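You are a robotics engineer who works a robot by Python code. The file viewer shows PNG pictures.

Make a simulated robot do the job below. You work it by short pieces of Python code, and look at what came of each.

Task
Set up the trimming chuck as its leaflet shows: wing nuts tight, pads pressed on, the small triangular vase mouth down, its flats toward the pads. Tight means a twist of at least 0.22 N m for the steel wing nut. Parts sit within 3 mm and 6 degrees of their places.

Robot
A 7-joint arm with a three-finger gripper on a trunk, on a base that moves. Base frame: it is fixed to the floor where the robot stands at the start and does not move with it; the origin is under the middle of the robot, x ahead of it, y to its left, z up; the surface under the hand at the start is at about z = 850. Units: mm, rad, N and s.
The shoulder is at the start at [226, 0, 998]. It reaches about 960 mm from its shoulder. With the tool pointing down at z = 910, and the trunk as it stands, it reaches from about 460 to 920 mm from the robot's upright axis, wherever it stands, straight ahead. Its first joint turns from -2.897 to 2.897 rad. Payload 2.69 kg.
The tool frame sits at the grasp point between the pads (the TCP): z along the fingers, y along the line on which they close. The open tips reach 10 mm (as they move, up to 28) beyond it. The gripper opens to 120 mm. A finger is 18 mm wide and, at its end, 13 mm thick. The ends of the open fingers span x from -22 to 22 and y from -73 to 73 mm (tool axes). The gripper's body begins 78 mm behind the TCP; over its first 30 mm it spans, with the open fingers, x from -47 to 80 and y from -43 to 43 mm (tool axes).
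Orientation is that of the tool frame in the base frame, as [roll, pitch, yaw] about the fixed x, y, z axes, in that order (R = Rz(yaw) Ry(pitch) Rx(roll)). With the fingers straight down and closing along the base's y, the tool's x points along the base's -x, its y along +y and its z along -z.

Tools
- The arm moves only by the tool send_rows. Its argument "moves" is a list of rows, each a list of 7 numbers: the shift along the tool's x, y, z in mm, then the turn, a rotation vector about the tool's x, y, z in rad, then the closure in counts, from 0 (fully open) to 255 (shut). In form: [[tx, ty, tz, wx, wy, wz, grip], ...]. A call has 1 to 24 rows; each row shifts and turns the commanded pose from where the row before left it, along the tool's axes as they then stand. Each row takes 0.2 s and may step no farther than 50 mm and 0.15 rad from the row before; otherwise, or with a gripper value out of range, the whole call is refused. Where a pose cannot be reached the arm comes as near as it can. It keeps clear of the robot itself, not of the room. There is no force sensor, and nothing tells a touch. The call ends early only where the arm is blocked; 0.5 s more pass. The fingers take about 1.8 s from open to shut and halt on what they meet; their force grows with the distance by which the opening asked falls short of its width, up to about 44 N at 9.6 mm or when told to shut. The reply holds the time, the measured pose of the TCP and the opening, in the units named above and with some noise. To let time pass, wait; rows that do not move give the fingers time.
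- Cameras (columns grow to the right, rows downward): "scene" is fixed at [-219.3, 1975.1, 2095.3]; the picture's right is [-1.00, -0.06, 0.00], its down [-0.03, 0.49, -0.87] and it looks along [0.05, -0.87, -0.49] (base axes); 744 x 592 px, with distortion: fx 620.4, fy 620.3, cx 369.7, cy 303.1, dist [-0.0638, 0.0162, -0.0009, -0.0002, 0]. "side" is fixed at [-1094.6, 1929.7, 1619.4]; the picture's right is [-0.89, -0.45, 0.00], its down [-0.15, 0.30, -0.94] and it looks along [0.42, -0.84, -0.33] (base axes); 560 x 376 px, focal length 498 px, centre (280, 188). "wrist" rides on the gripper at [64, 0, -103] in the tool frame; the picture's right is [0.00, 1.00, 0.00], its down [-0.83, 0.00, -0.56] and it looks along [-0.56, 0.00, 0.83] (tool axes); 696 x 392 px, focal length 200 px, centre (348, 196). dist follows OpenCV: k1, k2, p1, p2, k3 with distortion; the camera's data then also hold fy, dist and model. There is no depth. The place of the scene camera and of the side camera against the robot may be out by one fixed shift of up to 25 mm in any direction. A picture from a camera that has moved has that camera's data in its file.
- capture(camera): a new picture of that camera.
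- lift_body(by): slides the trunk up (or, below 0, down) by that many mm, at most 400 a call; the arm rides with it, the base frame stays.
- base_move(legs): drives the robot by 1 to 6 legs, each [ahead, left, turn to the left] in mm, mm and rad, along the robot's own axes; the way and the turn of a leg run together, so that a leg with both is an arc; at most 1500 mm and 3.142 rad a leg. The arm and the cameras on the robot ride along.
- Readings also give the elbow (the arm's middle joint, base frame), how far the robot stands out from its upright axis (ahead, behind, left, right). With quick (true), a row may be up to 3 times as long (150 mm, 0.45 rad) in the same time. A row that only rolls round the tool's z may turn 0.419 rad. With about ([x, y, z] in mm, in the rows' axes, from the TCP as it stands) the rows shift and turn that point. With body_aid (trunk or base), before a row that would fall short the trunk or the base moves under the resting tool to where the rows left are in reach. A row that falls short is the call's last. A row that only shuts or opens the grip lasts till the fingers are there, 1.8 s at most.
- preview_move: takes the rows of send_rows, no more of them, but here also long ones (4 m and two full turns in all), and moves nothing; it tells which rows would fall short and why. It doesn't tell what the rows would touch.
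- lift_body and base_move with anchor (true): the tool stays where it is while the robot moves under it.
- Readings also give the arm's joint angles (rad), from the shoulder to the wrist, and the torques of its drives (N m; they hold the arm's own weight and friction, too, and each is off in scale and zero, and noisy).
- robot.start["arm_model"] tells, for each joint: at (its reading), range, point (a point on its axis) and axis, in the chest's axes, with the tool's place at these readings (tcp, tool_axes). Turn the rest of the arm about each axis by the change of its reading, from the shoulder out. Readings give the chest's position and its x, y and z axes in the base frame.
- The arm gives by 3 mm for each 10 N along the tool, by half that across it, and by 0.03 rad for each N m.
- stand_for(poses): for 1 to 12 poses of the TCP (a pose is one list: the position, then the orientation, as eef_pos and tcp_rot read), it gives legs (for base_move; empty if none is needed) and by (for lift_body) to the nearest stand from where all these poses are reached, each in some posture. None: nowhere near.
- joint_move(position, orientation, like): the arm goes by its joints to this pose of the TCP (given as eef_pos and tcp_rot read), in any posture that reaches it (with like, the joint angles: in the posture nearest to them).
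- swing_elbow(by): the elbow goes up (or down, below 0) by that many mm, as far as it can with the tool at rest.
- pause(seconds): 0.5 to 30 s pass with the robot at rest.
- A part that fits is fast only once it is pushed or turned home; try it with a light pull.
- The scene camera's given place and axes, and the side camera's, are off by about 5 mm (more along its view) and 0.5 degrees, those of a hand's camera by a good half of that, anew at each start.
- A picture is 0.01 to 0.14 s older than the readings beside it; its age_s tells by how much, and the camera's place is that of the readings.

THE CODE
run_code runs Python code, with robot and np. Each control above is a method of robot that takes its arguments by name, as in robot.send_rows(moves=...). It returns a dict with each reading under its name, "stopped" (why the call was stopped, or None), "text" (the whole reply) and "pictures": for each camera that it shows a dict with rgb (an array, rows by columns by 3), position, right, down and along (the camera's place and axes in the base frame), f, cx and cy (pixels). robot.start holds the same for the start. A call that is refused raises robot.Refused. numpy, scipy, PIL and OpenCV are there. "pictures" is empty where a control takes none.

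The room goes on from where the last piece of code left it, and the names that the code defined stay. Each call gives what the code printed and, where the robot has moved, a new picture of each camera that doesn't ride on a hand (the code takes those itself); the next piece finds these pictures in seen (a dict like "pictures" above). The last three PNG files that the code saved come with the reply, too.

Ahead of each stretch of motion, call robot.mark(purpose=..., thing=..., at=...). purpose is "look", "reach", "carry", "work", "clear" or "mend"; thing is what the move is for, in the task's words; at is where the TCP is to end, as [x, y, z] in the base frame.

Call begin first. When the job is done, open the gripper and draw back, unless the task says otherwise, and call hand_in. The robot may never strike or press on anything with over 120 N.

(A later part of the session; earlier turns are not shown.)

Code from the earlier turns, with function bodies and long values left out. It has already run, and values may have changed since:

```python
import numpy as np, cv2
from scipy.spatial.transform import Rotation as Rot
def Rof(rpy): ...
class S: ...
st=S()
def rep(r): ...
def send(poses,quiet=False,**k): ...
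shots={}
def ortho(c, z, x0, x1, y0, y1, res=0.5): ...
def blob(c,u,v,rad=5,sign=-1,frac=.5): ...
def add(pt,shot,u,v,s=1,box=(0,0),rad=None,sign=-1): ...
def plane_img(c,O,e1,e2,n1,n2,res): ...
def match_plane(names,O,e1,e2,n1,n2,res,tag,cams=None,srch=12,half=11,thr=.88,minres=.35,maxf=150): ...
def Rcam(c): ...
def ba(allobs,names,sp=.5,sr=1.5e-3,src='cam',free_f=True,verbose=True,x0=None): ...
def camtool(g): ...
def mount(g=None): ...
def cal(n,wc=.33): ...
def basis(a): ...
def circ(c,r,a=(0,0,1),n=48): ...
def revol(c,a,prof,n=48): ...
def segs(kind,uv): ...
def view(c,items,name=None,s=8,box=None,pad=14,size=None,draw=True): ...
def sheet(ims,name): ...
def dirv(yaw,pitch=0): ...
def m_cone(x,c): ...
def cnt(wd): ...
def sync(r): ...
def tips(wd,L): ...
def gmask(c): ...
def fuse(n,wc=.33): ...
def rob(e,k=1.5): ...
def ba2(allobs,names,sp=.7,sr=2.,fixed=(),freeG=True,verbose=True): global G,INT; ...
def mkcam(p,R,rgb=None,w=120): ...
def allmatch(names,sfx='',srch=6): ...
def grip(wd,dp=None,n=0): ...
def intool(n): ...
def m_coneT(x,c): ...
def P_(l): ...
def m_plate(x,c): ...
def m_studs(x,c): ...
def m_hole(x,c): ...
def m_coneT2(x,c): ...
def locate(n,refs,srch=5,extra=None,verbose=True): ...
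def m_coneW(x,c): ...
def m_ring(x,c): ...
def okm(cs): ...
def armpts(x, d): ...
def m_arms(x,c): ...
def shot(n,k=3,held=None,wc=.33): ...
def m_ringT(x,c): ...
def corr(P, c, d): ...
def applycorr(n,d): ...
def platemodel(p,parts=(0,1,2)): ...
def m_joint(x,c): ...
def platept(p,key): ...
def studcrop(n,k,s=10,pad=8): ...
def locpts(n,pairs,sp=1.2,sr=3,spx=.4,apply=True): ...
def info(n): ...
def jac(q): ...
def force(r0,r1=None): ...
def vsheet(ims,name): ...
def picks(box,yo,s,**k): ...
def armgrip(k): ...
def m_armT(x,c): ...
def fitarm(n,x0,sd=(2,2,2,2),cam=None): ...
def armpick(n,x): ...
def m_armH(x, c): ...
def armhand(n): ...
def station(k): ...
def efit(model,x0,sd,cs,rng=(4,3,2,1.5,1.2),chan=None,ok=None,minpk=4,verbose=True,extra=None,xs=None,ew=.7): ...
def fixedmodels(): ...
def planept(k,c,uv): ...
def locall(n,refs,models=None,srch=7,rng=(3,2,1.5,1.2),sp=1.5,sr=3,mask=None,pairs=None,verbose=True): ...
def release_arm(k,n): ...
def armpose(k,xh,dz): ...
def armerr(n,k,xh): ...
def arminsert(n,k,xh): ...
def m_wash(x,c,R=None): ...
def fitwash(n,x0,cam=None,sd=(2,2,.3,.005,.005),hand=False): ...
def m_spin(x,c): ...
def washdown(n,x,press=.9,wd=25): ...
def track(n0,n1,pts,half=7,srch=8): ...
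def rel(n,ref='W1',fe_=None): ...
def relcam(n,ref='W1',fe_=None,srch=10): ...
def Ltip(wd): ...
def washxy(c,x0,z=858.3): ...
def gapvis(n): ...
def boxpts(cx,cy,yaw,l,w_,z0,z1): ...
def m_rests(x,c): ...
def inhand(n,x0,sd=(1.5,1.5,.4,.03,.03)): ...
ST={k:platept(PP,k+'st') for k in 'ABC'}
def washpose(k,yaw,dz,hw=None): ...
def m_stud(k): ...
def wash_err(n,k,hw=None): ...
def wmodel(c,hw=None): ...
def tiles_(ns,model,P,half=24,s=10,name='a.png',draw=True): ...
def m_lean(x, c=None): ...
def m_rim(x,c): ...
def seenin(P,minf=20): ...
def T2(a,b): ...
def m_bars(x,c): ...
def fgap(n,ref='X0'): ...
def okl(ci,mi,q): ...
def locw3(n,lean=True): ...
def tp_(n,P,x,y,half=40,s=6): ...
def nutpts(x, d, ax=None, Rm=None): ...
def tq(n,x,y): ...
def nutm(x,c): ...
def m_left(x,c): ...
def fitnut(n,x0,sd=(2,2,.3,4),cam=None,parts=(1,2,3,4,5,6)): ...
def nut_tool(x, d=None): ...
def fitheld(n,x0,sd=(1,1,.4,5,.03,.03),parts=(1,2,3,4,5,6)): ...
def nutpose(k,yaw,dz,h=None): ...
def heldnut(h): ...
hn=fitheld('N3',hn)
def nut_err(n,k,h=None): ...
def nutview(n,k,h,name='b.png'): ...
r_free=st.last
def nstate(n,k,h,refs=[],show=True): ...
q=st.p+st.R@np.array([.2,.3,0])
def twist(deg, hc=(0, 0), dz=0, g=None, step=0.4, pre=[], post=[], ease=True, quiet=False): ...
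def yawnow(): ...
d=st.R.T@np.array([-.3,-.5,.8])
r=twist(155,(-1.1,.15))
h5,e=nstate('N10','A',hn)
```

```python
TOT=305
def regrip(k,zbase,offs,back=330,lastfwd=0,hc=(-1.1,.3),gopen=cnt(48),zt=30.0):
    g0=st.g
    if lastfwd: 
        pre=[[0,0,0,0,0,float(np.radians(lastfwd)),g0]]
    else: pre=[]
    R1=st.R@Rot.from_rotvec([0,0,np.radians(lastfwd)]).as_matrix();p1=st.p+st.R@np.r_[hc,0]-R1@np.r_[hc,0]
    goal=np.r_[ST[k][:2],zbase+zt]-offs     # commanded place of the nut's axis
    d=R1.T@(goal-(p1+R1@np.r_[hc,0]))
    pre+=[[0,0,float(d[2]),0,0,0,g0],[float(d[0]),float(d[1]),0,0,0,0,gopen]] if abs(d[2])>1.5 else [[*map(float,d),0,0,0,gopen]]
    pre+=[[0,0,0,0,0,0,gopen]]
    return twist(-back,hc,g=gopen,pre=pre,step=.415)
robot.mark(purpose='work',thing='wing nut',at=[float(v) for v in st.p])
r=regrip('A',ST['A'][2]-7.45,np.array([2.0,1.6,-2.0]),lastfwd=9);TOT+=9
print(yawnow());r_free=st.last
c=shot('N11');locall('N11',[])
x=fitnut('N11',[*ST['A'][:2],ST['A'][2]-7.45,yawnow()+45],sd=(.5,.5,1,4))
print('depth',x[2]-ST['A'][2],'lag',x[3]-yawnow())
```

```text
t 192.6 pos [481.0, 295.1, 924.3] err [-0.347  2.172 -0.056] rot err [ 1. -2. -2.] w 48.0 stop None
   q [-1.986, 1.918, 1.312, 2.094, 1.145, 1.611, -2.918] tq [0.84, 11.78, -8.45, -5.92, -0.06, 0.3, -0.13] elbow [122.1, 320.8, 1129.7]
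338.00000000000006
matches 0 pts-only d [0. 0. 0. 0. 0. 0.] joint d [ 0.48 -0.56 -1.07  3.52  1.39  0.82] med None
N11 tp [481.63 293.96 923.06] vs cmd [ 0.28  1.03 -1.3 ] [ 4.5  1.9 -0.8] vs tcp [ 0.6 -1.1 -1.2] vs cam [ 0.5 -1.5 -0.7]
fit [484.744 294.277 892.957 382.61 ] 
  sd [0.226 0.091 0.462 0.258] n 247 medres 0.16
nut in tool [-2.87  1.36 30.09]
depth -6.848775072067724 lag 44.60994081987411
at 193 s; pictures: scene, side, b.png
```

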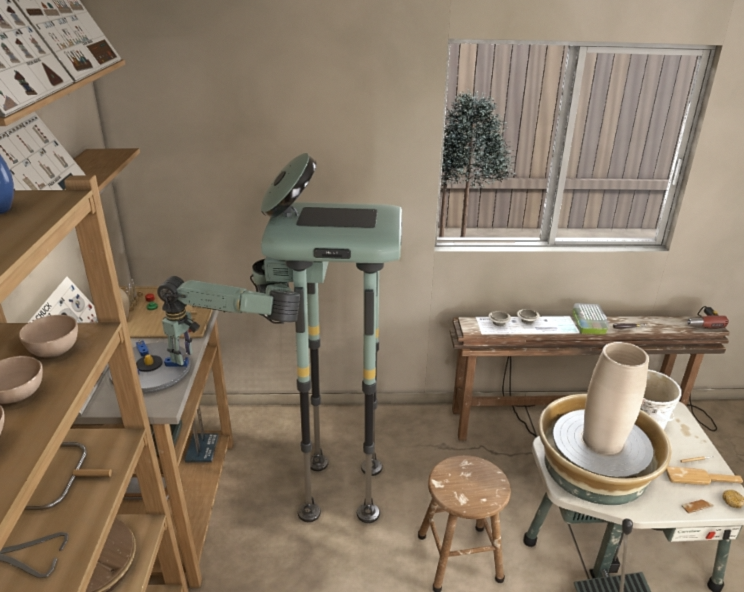

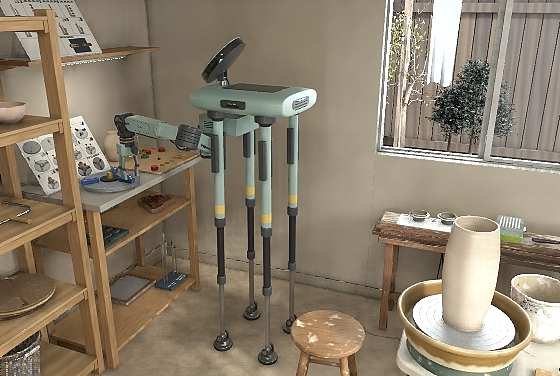

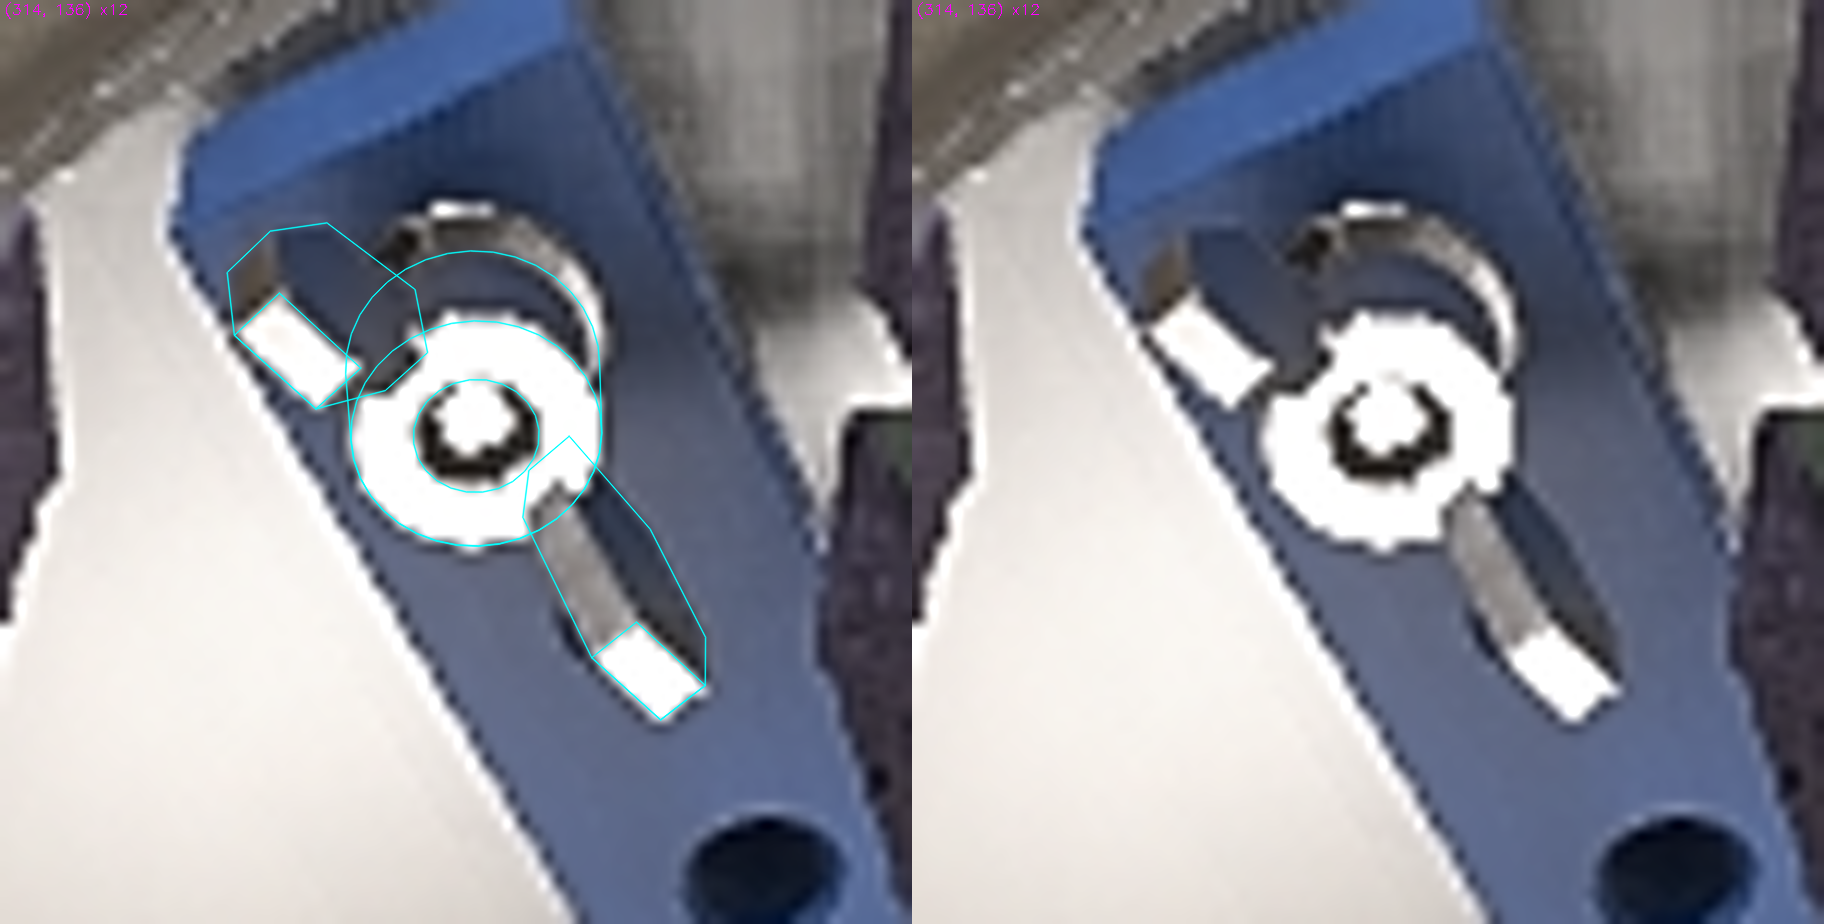

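```python
t=c['tR'].T@(x[:3]-c['tp'])
d=[(t[0]+.8)*.9,(t[1]-.35)*.9,t[2]-30.0+.4]
pre=[[*map(float,d),0,0,0,cnt(30)],[0,0,0,0,0,0,238]]
r=twist(330,(-.9,.3),g=238,pre=pre,step=.415);TOT+=360
force(r_free);h5,e=nstate('N12','A',h5)
```

```text
t 197.0 pos [483.2, 294.2, 921.5] err [-0.316  1.609 -2.363] rot err [ 1.  1. -6.] w 14.2 stop None
   q [-1.936, 1.782, 1.241, 2.089, 1.222, 1.744, 2.789] tq [1.48, 12.03, -10.18, -4.36, -0.57, 0.08, -0.11] elbow [129.7, 339.6, 1084.1]
  force on hand [-0.2  3.2 -3.3] dtq [ 0.64  0.25 -1.73  1.56 -0.51 -0.22  0.02]
fit [-1.122  0.649 29.509 15.626  0.001 -0.01 ] 
  sd [0.25  0.131 0.36  0.284 0.009 0.011] n 210 medres 0.19
nut base rel stud top [ 0.8   0.25 -8.85] tool [-0.83  0.13  8.85]
   true-cmd [ 0.76  1.22 -3.4 ] rot [ 1.2  0.6 -4. ] tq7 -0.11
at 197 s; pictures: scene, side, a.png, b.png
```

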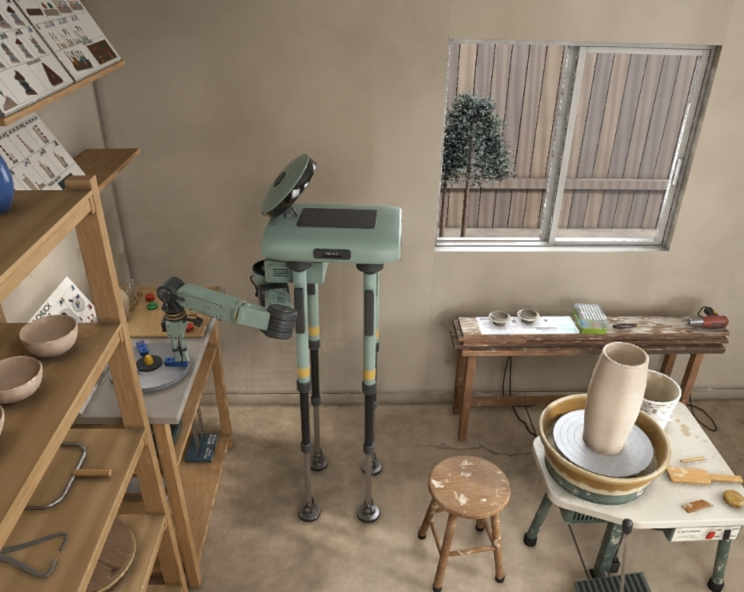

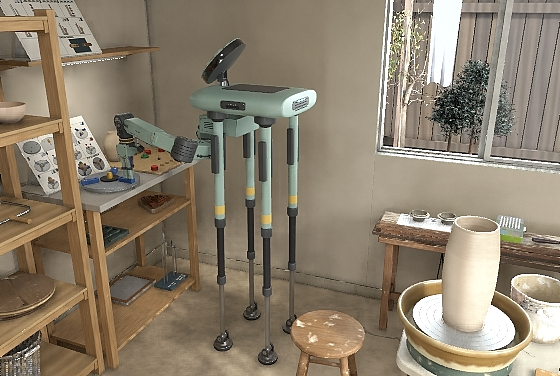

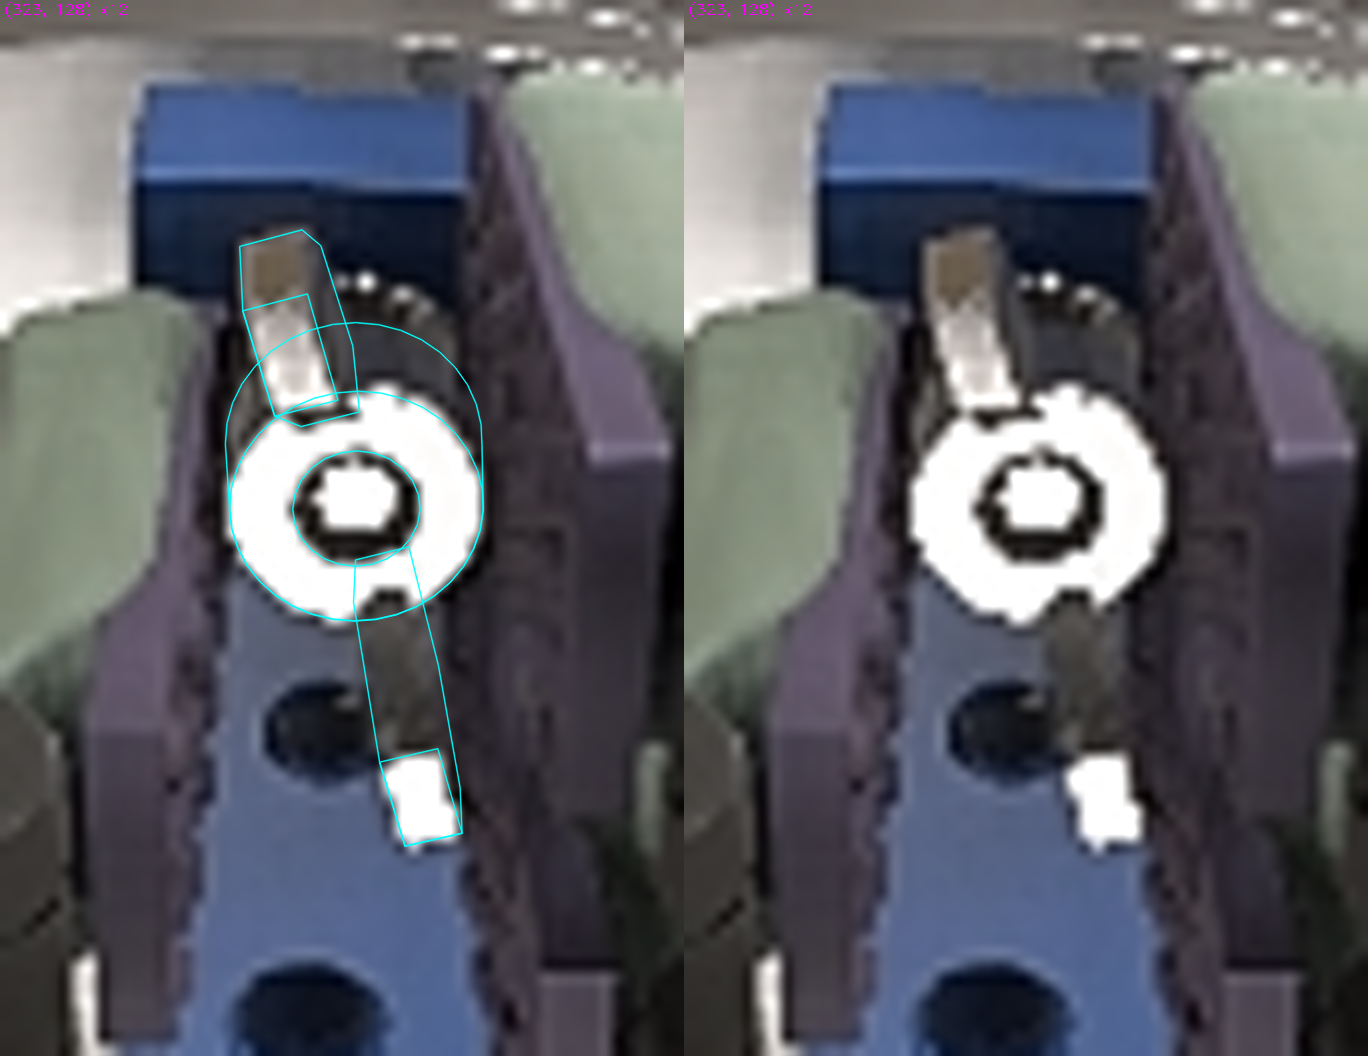

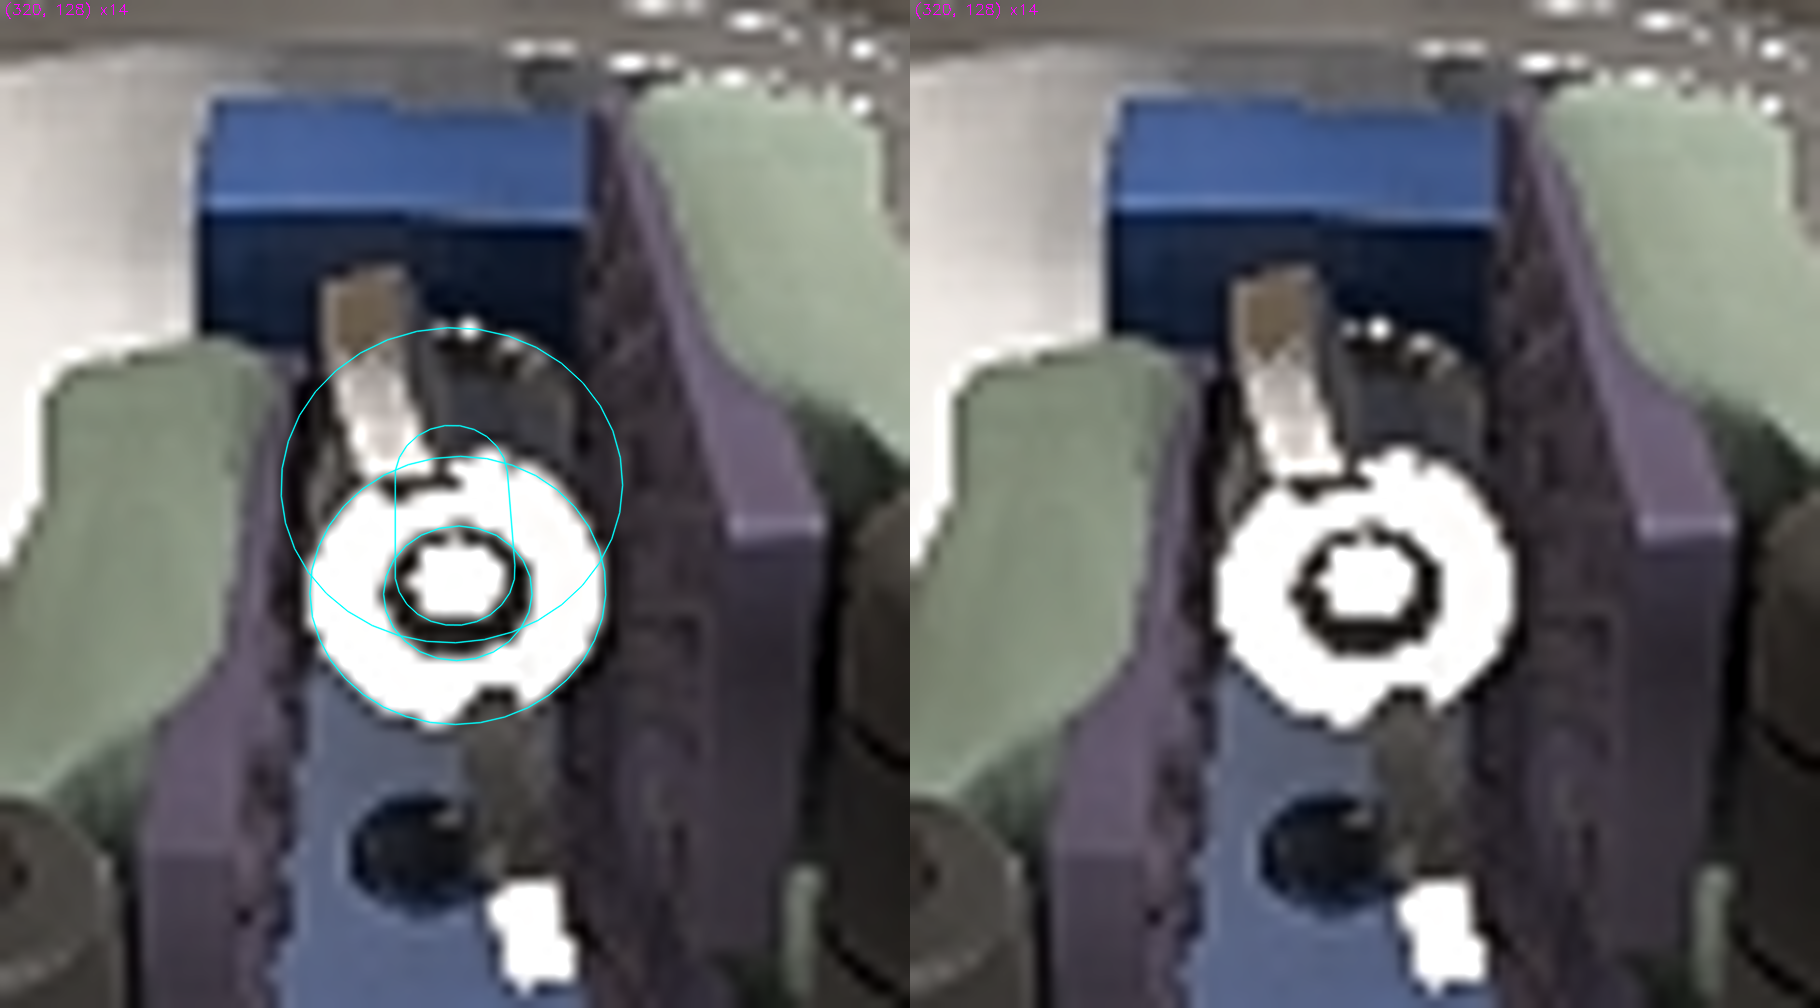

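```python
def closeon(n,k,zb,lag,zt=30.6,refs=[]):
    c=shot(n);locall(n,refs,verbose=False)
    x=fitnut(n,[*ST[k][:2],zb,yawnow()+lag],sd=(.4,.4,.3,4))
    t=c['tR'].T@(x[:3]-c['tp']);print('lag',round(x[3]-yawnow(),1),'depth',round(x[2]-ST[k][2],2),'true-cmd',(c['tp']-shots[n]['cp']).round(2))
    return [float((t[0]+1.1)*.9),float((t[1]-.5)*.9),float(t[2]-zt)]
r=regrip('A',ST['A'][2]-8.85,np.array([1.0,1.3,-1.6]),hc=(-1.1,.5),zt=30.6);r_free=st.last
d=closeon('N13','A',ST['A'][2]-8.7,45)
r=twist(270,(-1.1,.5),g=238,pre=[[*d,0,0,0,cnt(30)],[0,0,0,0,0,0,238]],post=[[0,0,1.0,0,0,0,238]],step=.415);TOT+=300
force(r_free);h5,e=nstate('N14','A',[*h5[:2],30.6,*h5[3:]]);print(TOT)
```

```text
t 200.8 pos [480.7, 293.1, 922.8] err [-1.572  0.057 -0.356] rot err [-2. -1. -1.] w 48.1 stop None
   q [-1.99, 1.937, 1.319, 2.091, 1.129, 1.593, -2.911] tq [0.99, 11.75, -8.14, -6.33, -0.1, 0.34, -0.12] elbow [122.9, 317.8, 1132.5]
fit [485.048 294.067 891.372 383.395] 
  sd [0.135 0.066 0.258 0.252] n 243 medres 0.15
nut in tool [-1.95  1.4  31.4 ]
lag 45.4 depth -8.43 true-cmd [ 0.46  0.43 -0.38]
t 204.8 pos [483.8, 295.2, 921.0] err [-0.747  2.851 -0.354] rot err [ 3.  6. -2.] w 13.7 stop None
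   q [-1.943, 1.817, 1.265, 2.087, 1.206, 1.71, 1.751] tq [2.69, 11.29, -8.07, -4.82, -0.26, -0.67, -0.05] elbow [129.9, 335.6, 1095.0]
  force on hand [-3.9  2.3  3.1] dtq [ 1.7  -0.46  0.07  1.51 -0.16 -1.01  0.07]
fit [-1.808  0.758 30.509 15.787 -0.002 -0.017] 
  sd [0.257 0.149 0.364 0.296 0.01  0.01 ] n 200 medres 0.21
nut base rel stud top [ 0.28  0.77 -9.58] tool [-0.85 -0.04  9.58]
   true-cmd [ 0.47  0.86 -0.62] rot [-0.2  7.7  2.7] tq7 -0.05
974
at 205 s; pictures: scene, side, a.png, b.png
```

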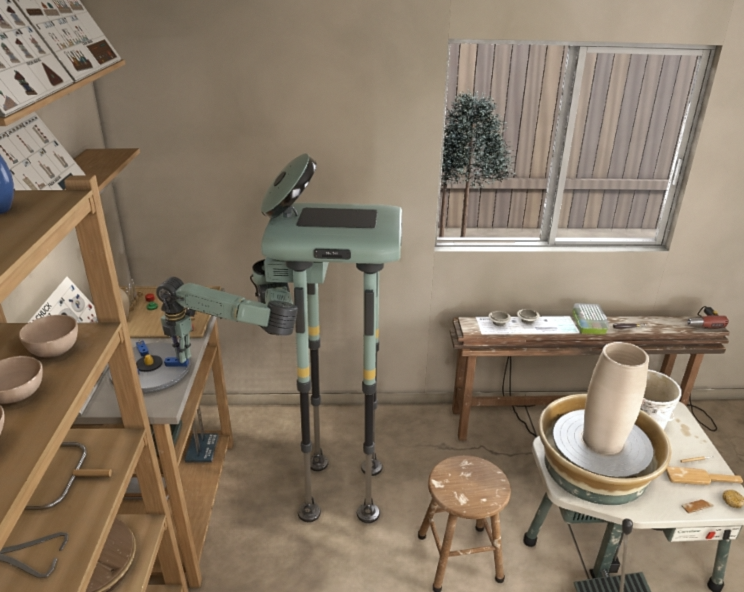

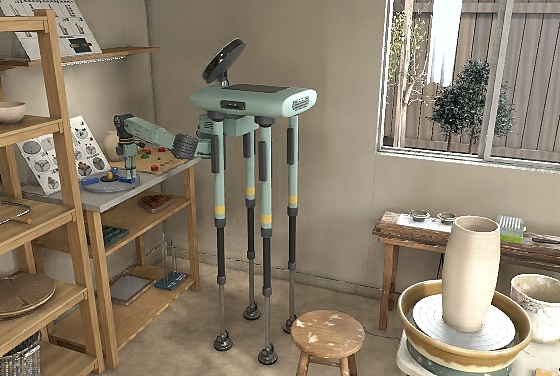

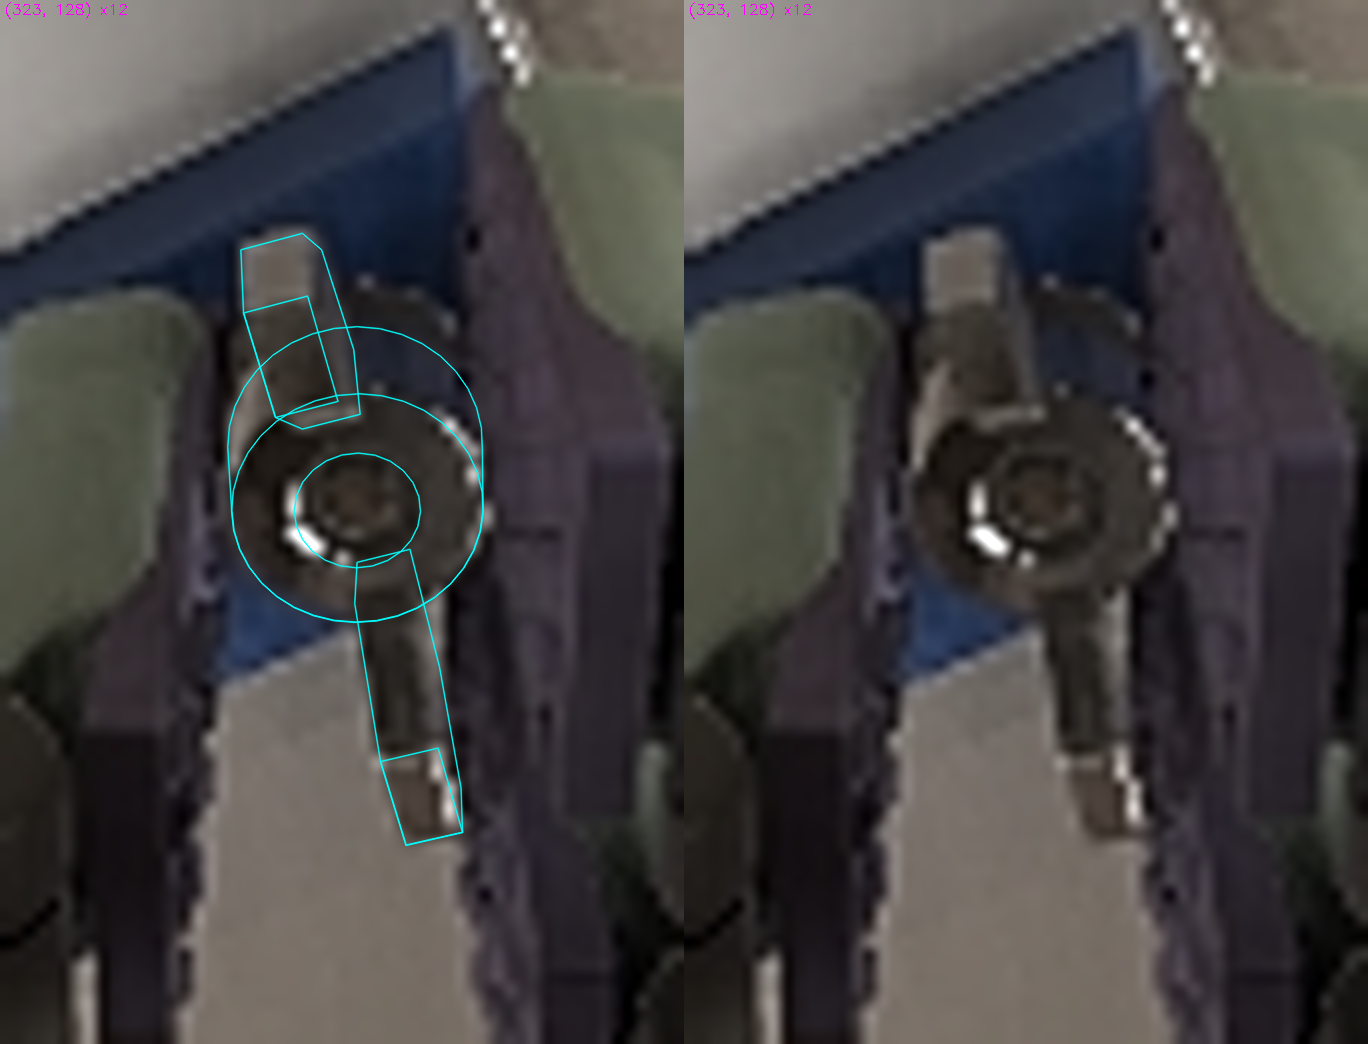

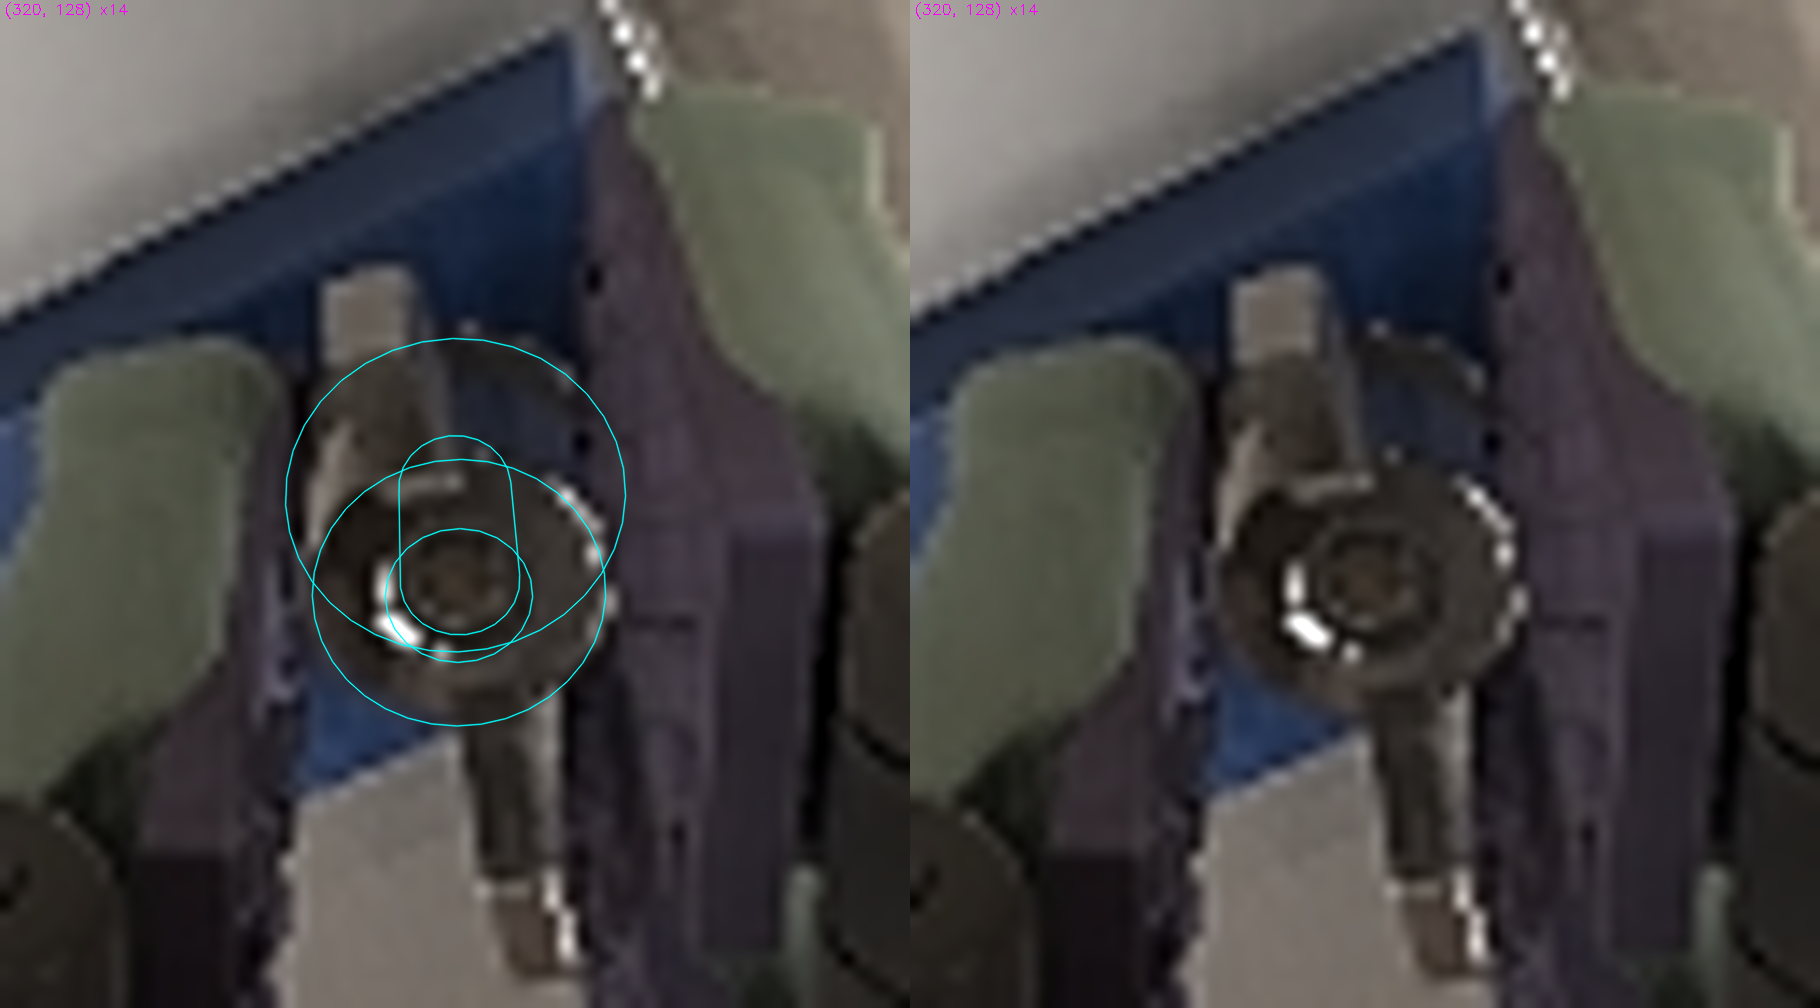

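```python
TQ0=-0.135
def step_turn(deg,hc=(-1.3,.55)):
    global TOT
    r=twist(deg,hc,step=.3,ease=False,quiet=True);TOT+=deg
    tq=r['joint torques'][6]-TQ0
    re=Rot.from_matrix(Rof(r['tcp_rot'])@st.R.T).as_rotvec()[2]
    print('TOT',TOT,'yaw',round(yawnow()),'twist',round(tq,2),'w',r['gripper_width'],'yaw err mrad',round(re*1e3),'q7',r['joint angles'][6]);return tq
for i in range(2):
    tq=step_turn(30)
    if tq>.16: break
h5,e=nstate('N15','A',h5)
```

```text
TOT 1004 yaw 38 twist 0.03 w 13.7 yaw err mrad -8 q7 2.272
TOT 1034 yaw 8 twist 0.04 w 13.7 yaw err mrad -8 q7 2.779
fit [-1.455  0.699 30.435 15.331 -0.007 -0.013] 
  sd [0.251 0.143 0.362 0.277 0.01  0.011] n 209 medres 0.2
nut base rel stud top [  1.04   0.3  -10.51] tool [-1.08  0.16 10.5 ]
   true-cmd [ 0.9   0.78 -1.62] rot [-0.5  1.2 -4.6] tq7 -0.1
at 206 s; pictures: scene, side, a.png, b.png
```

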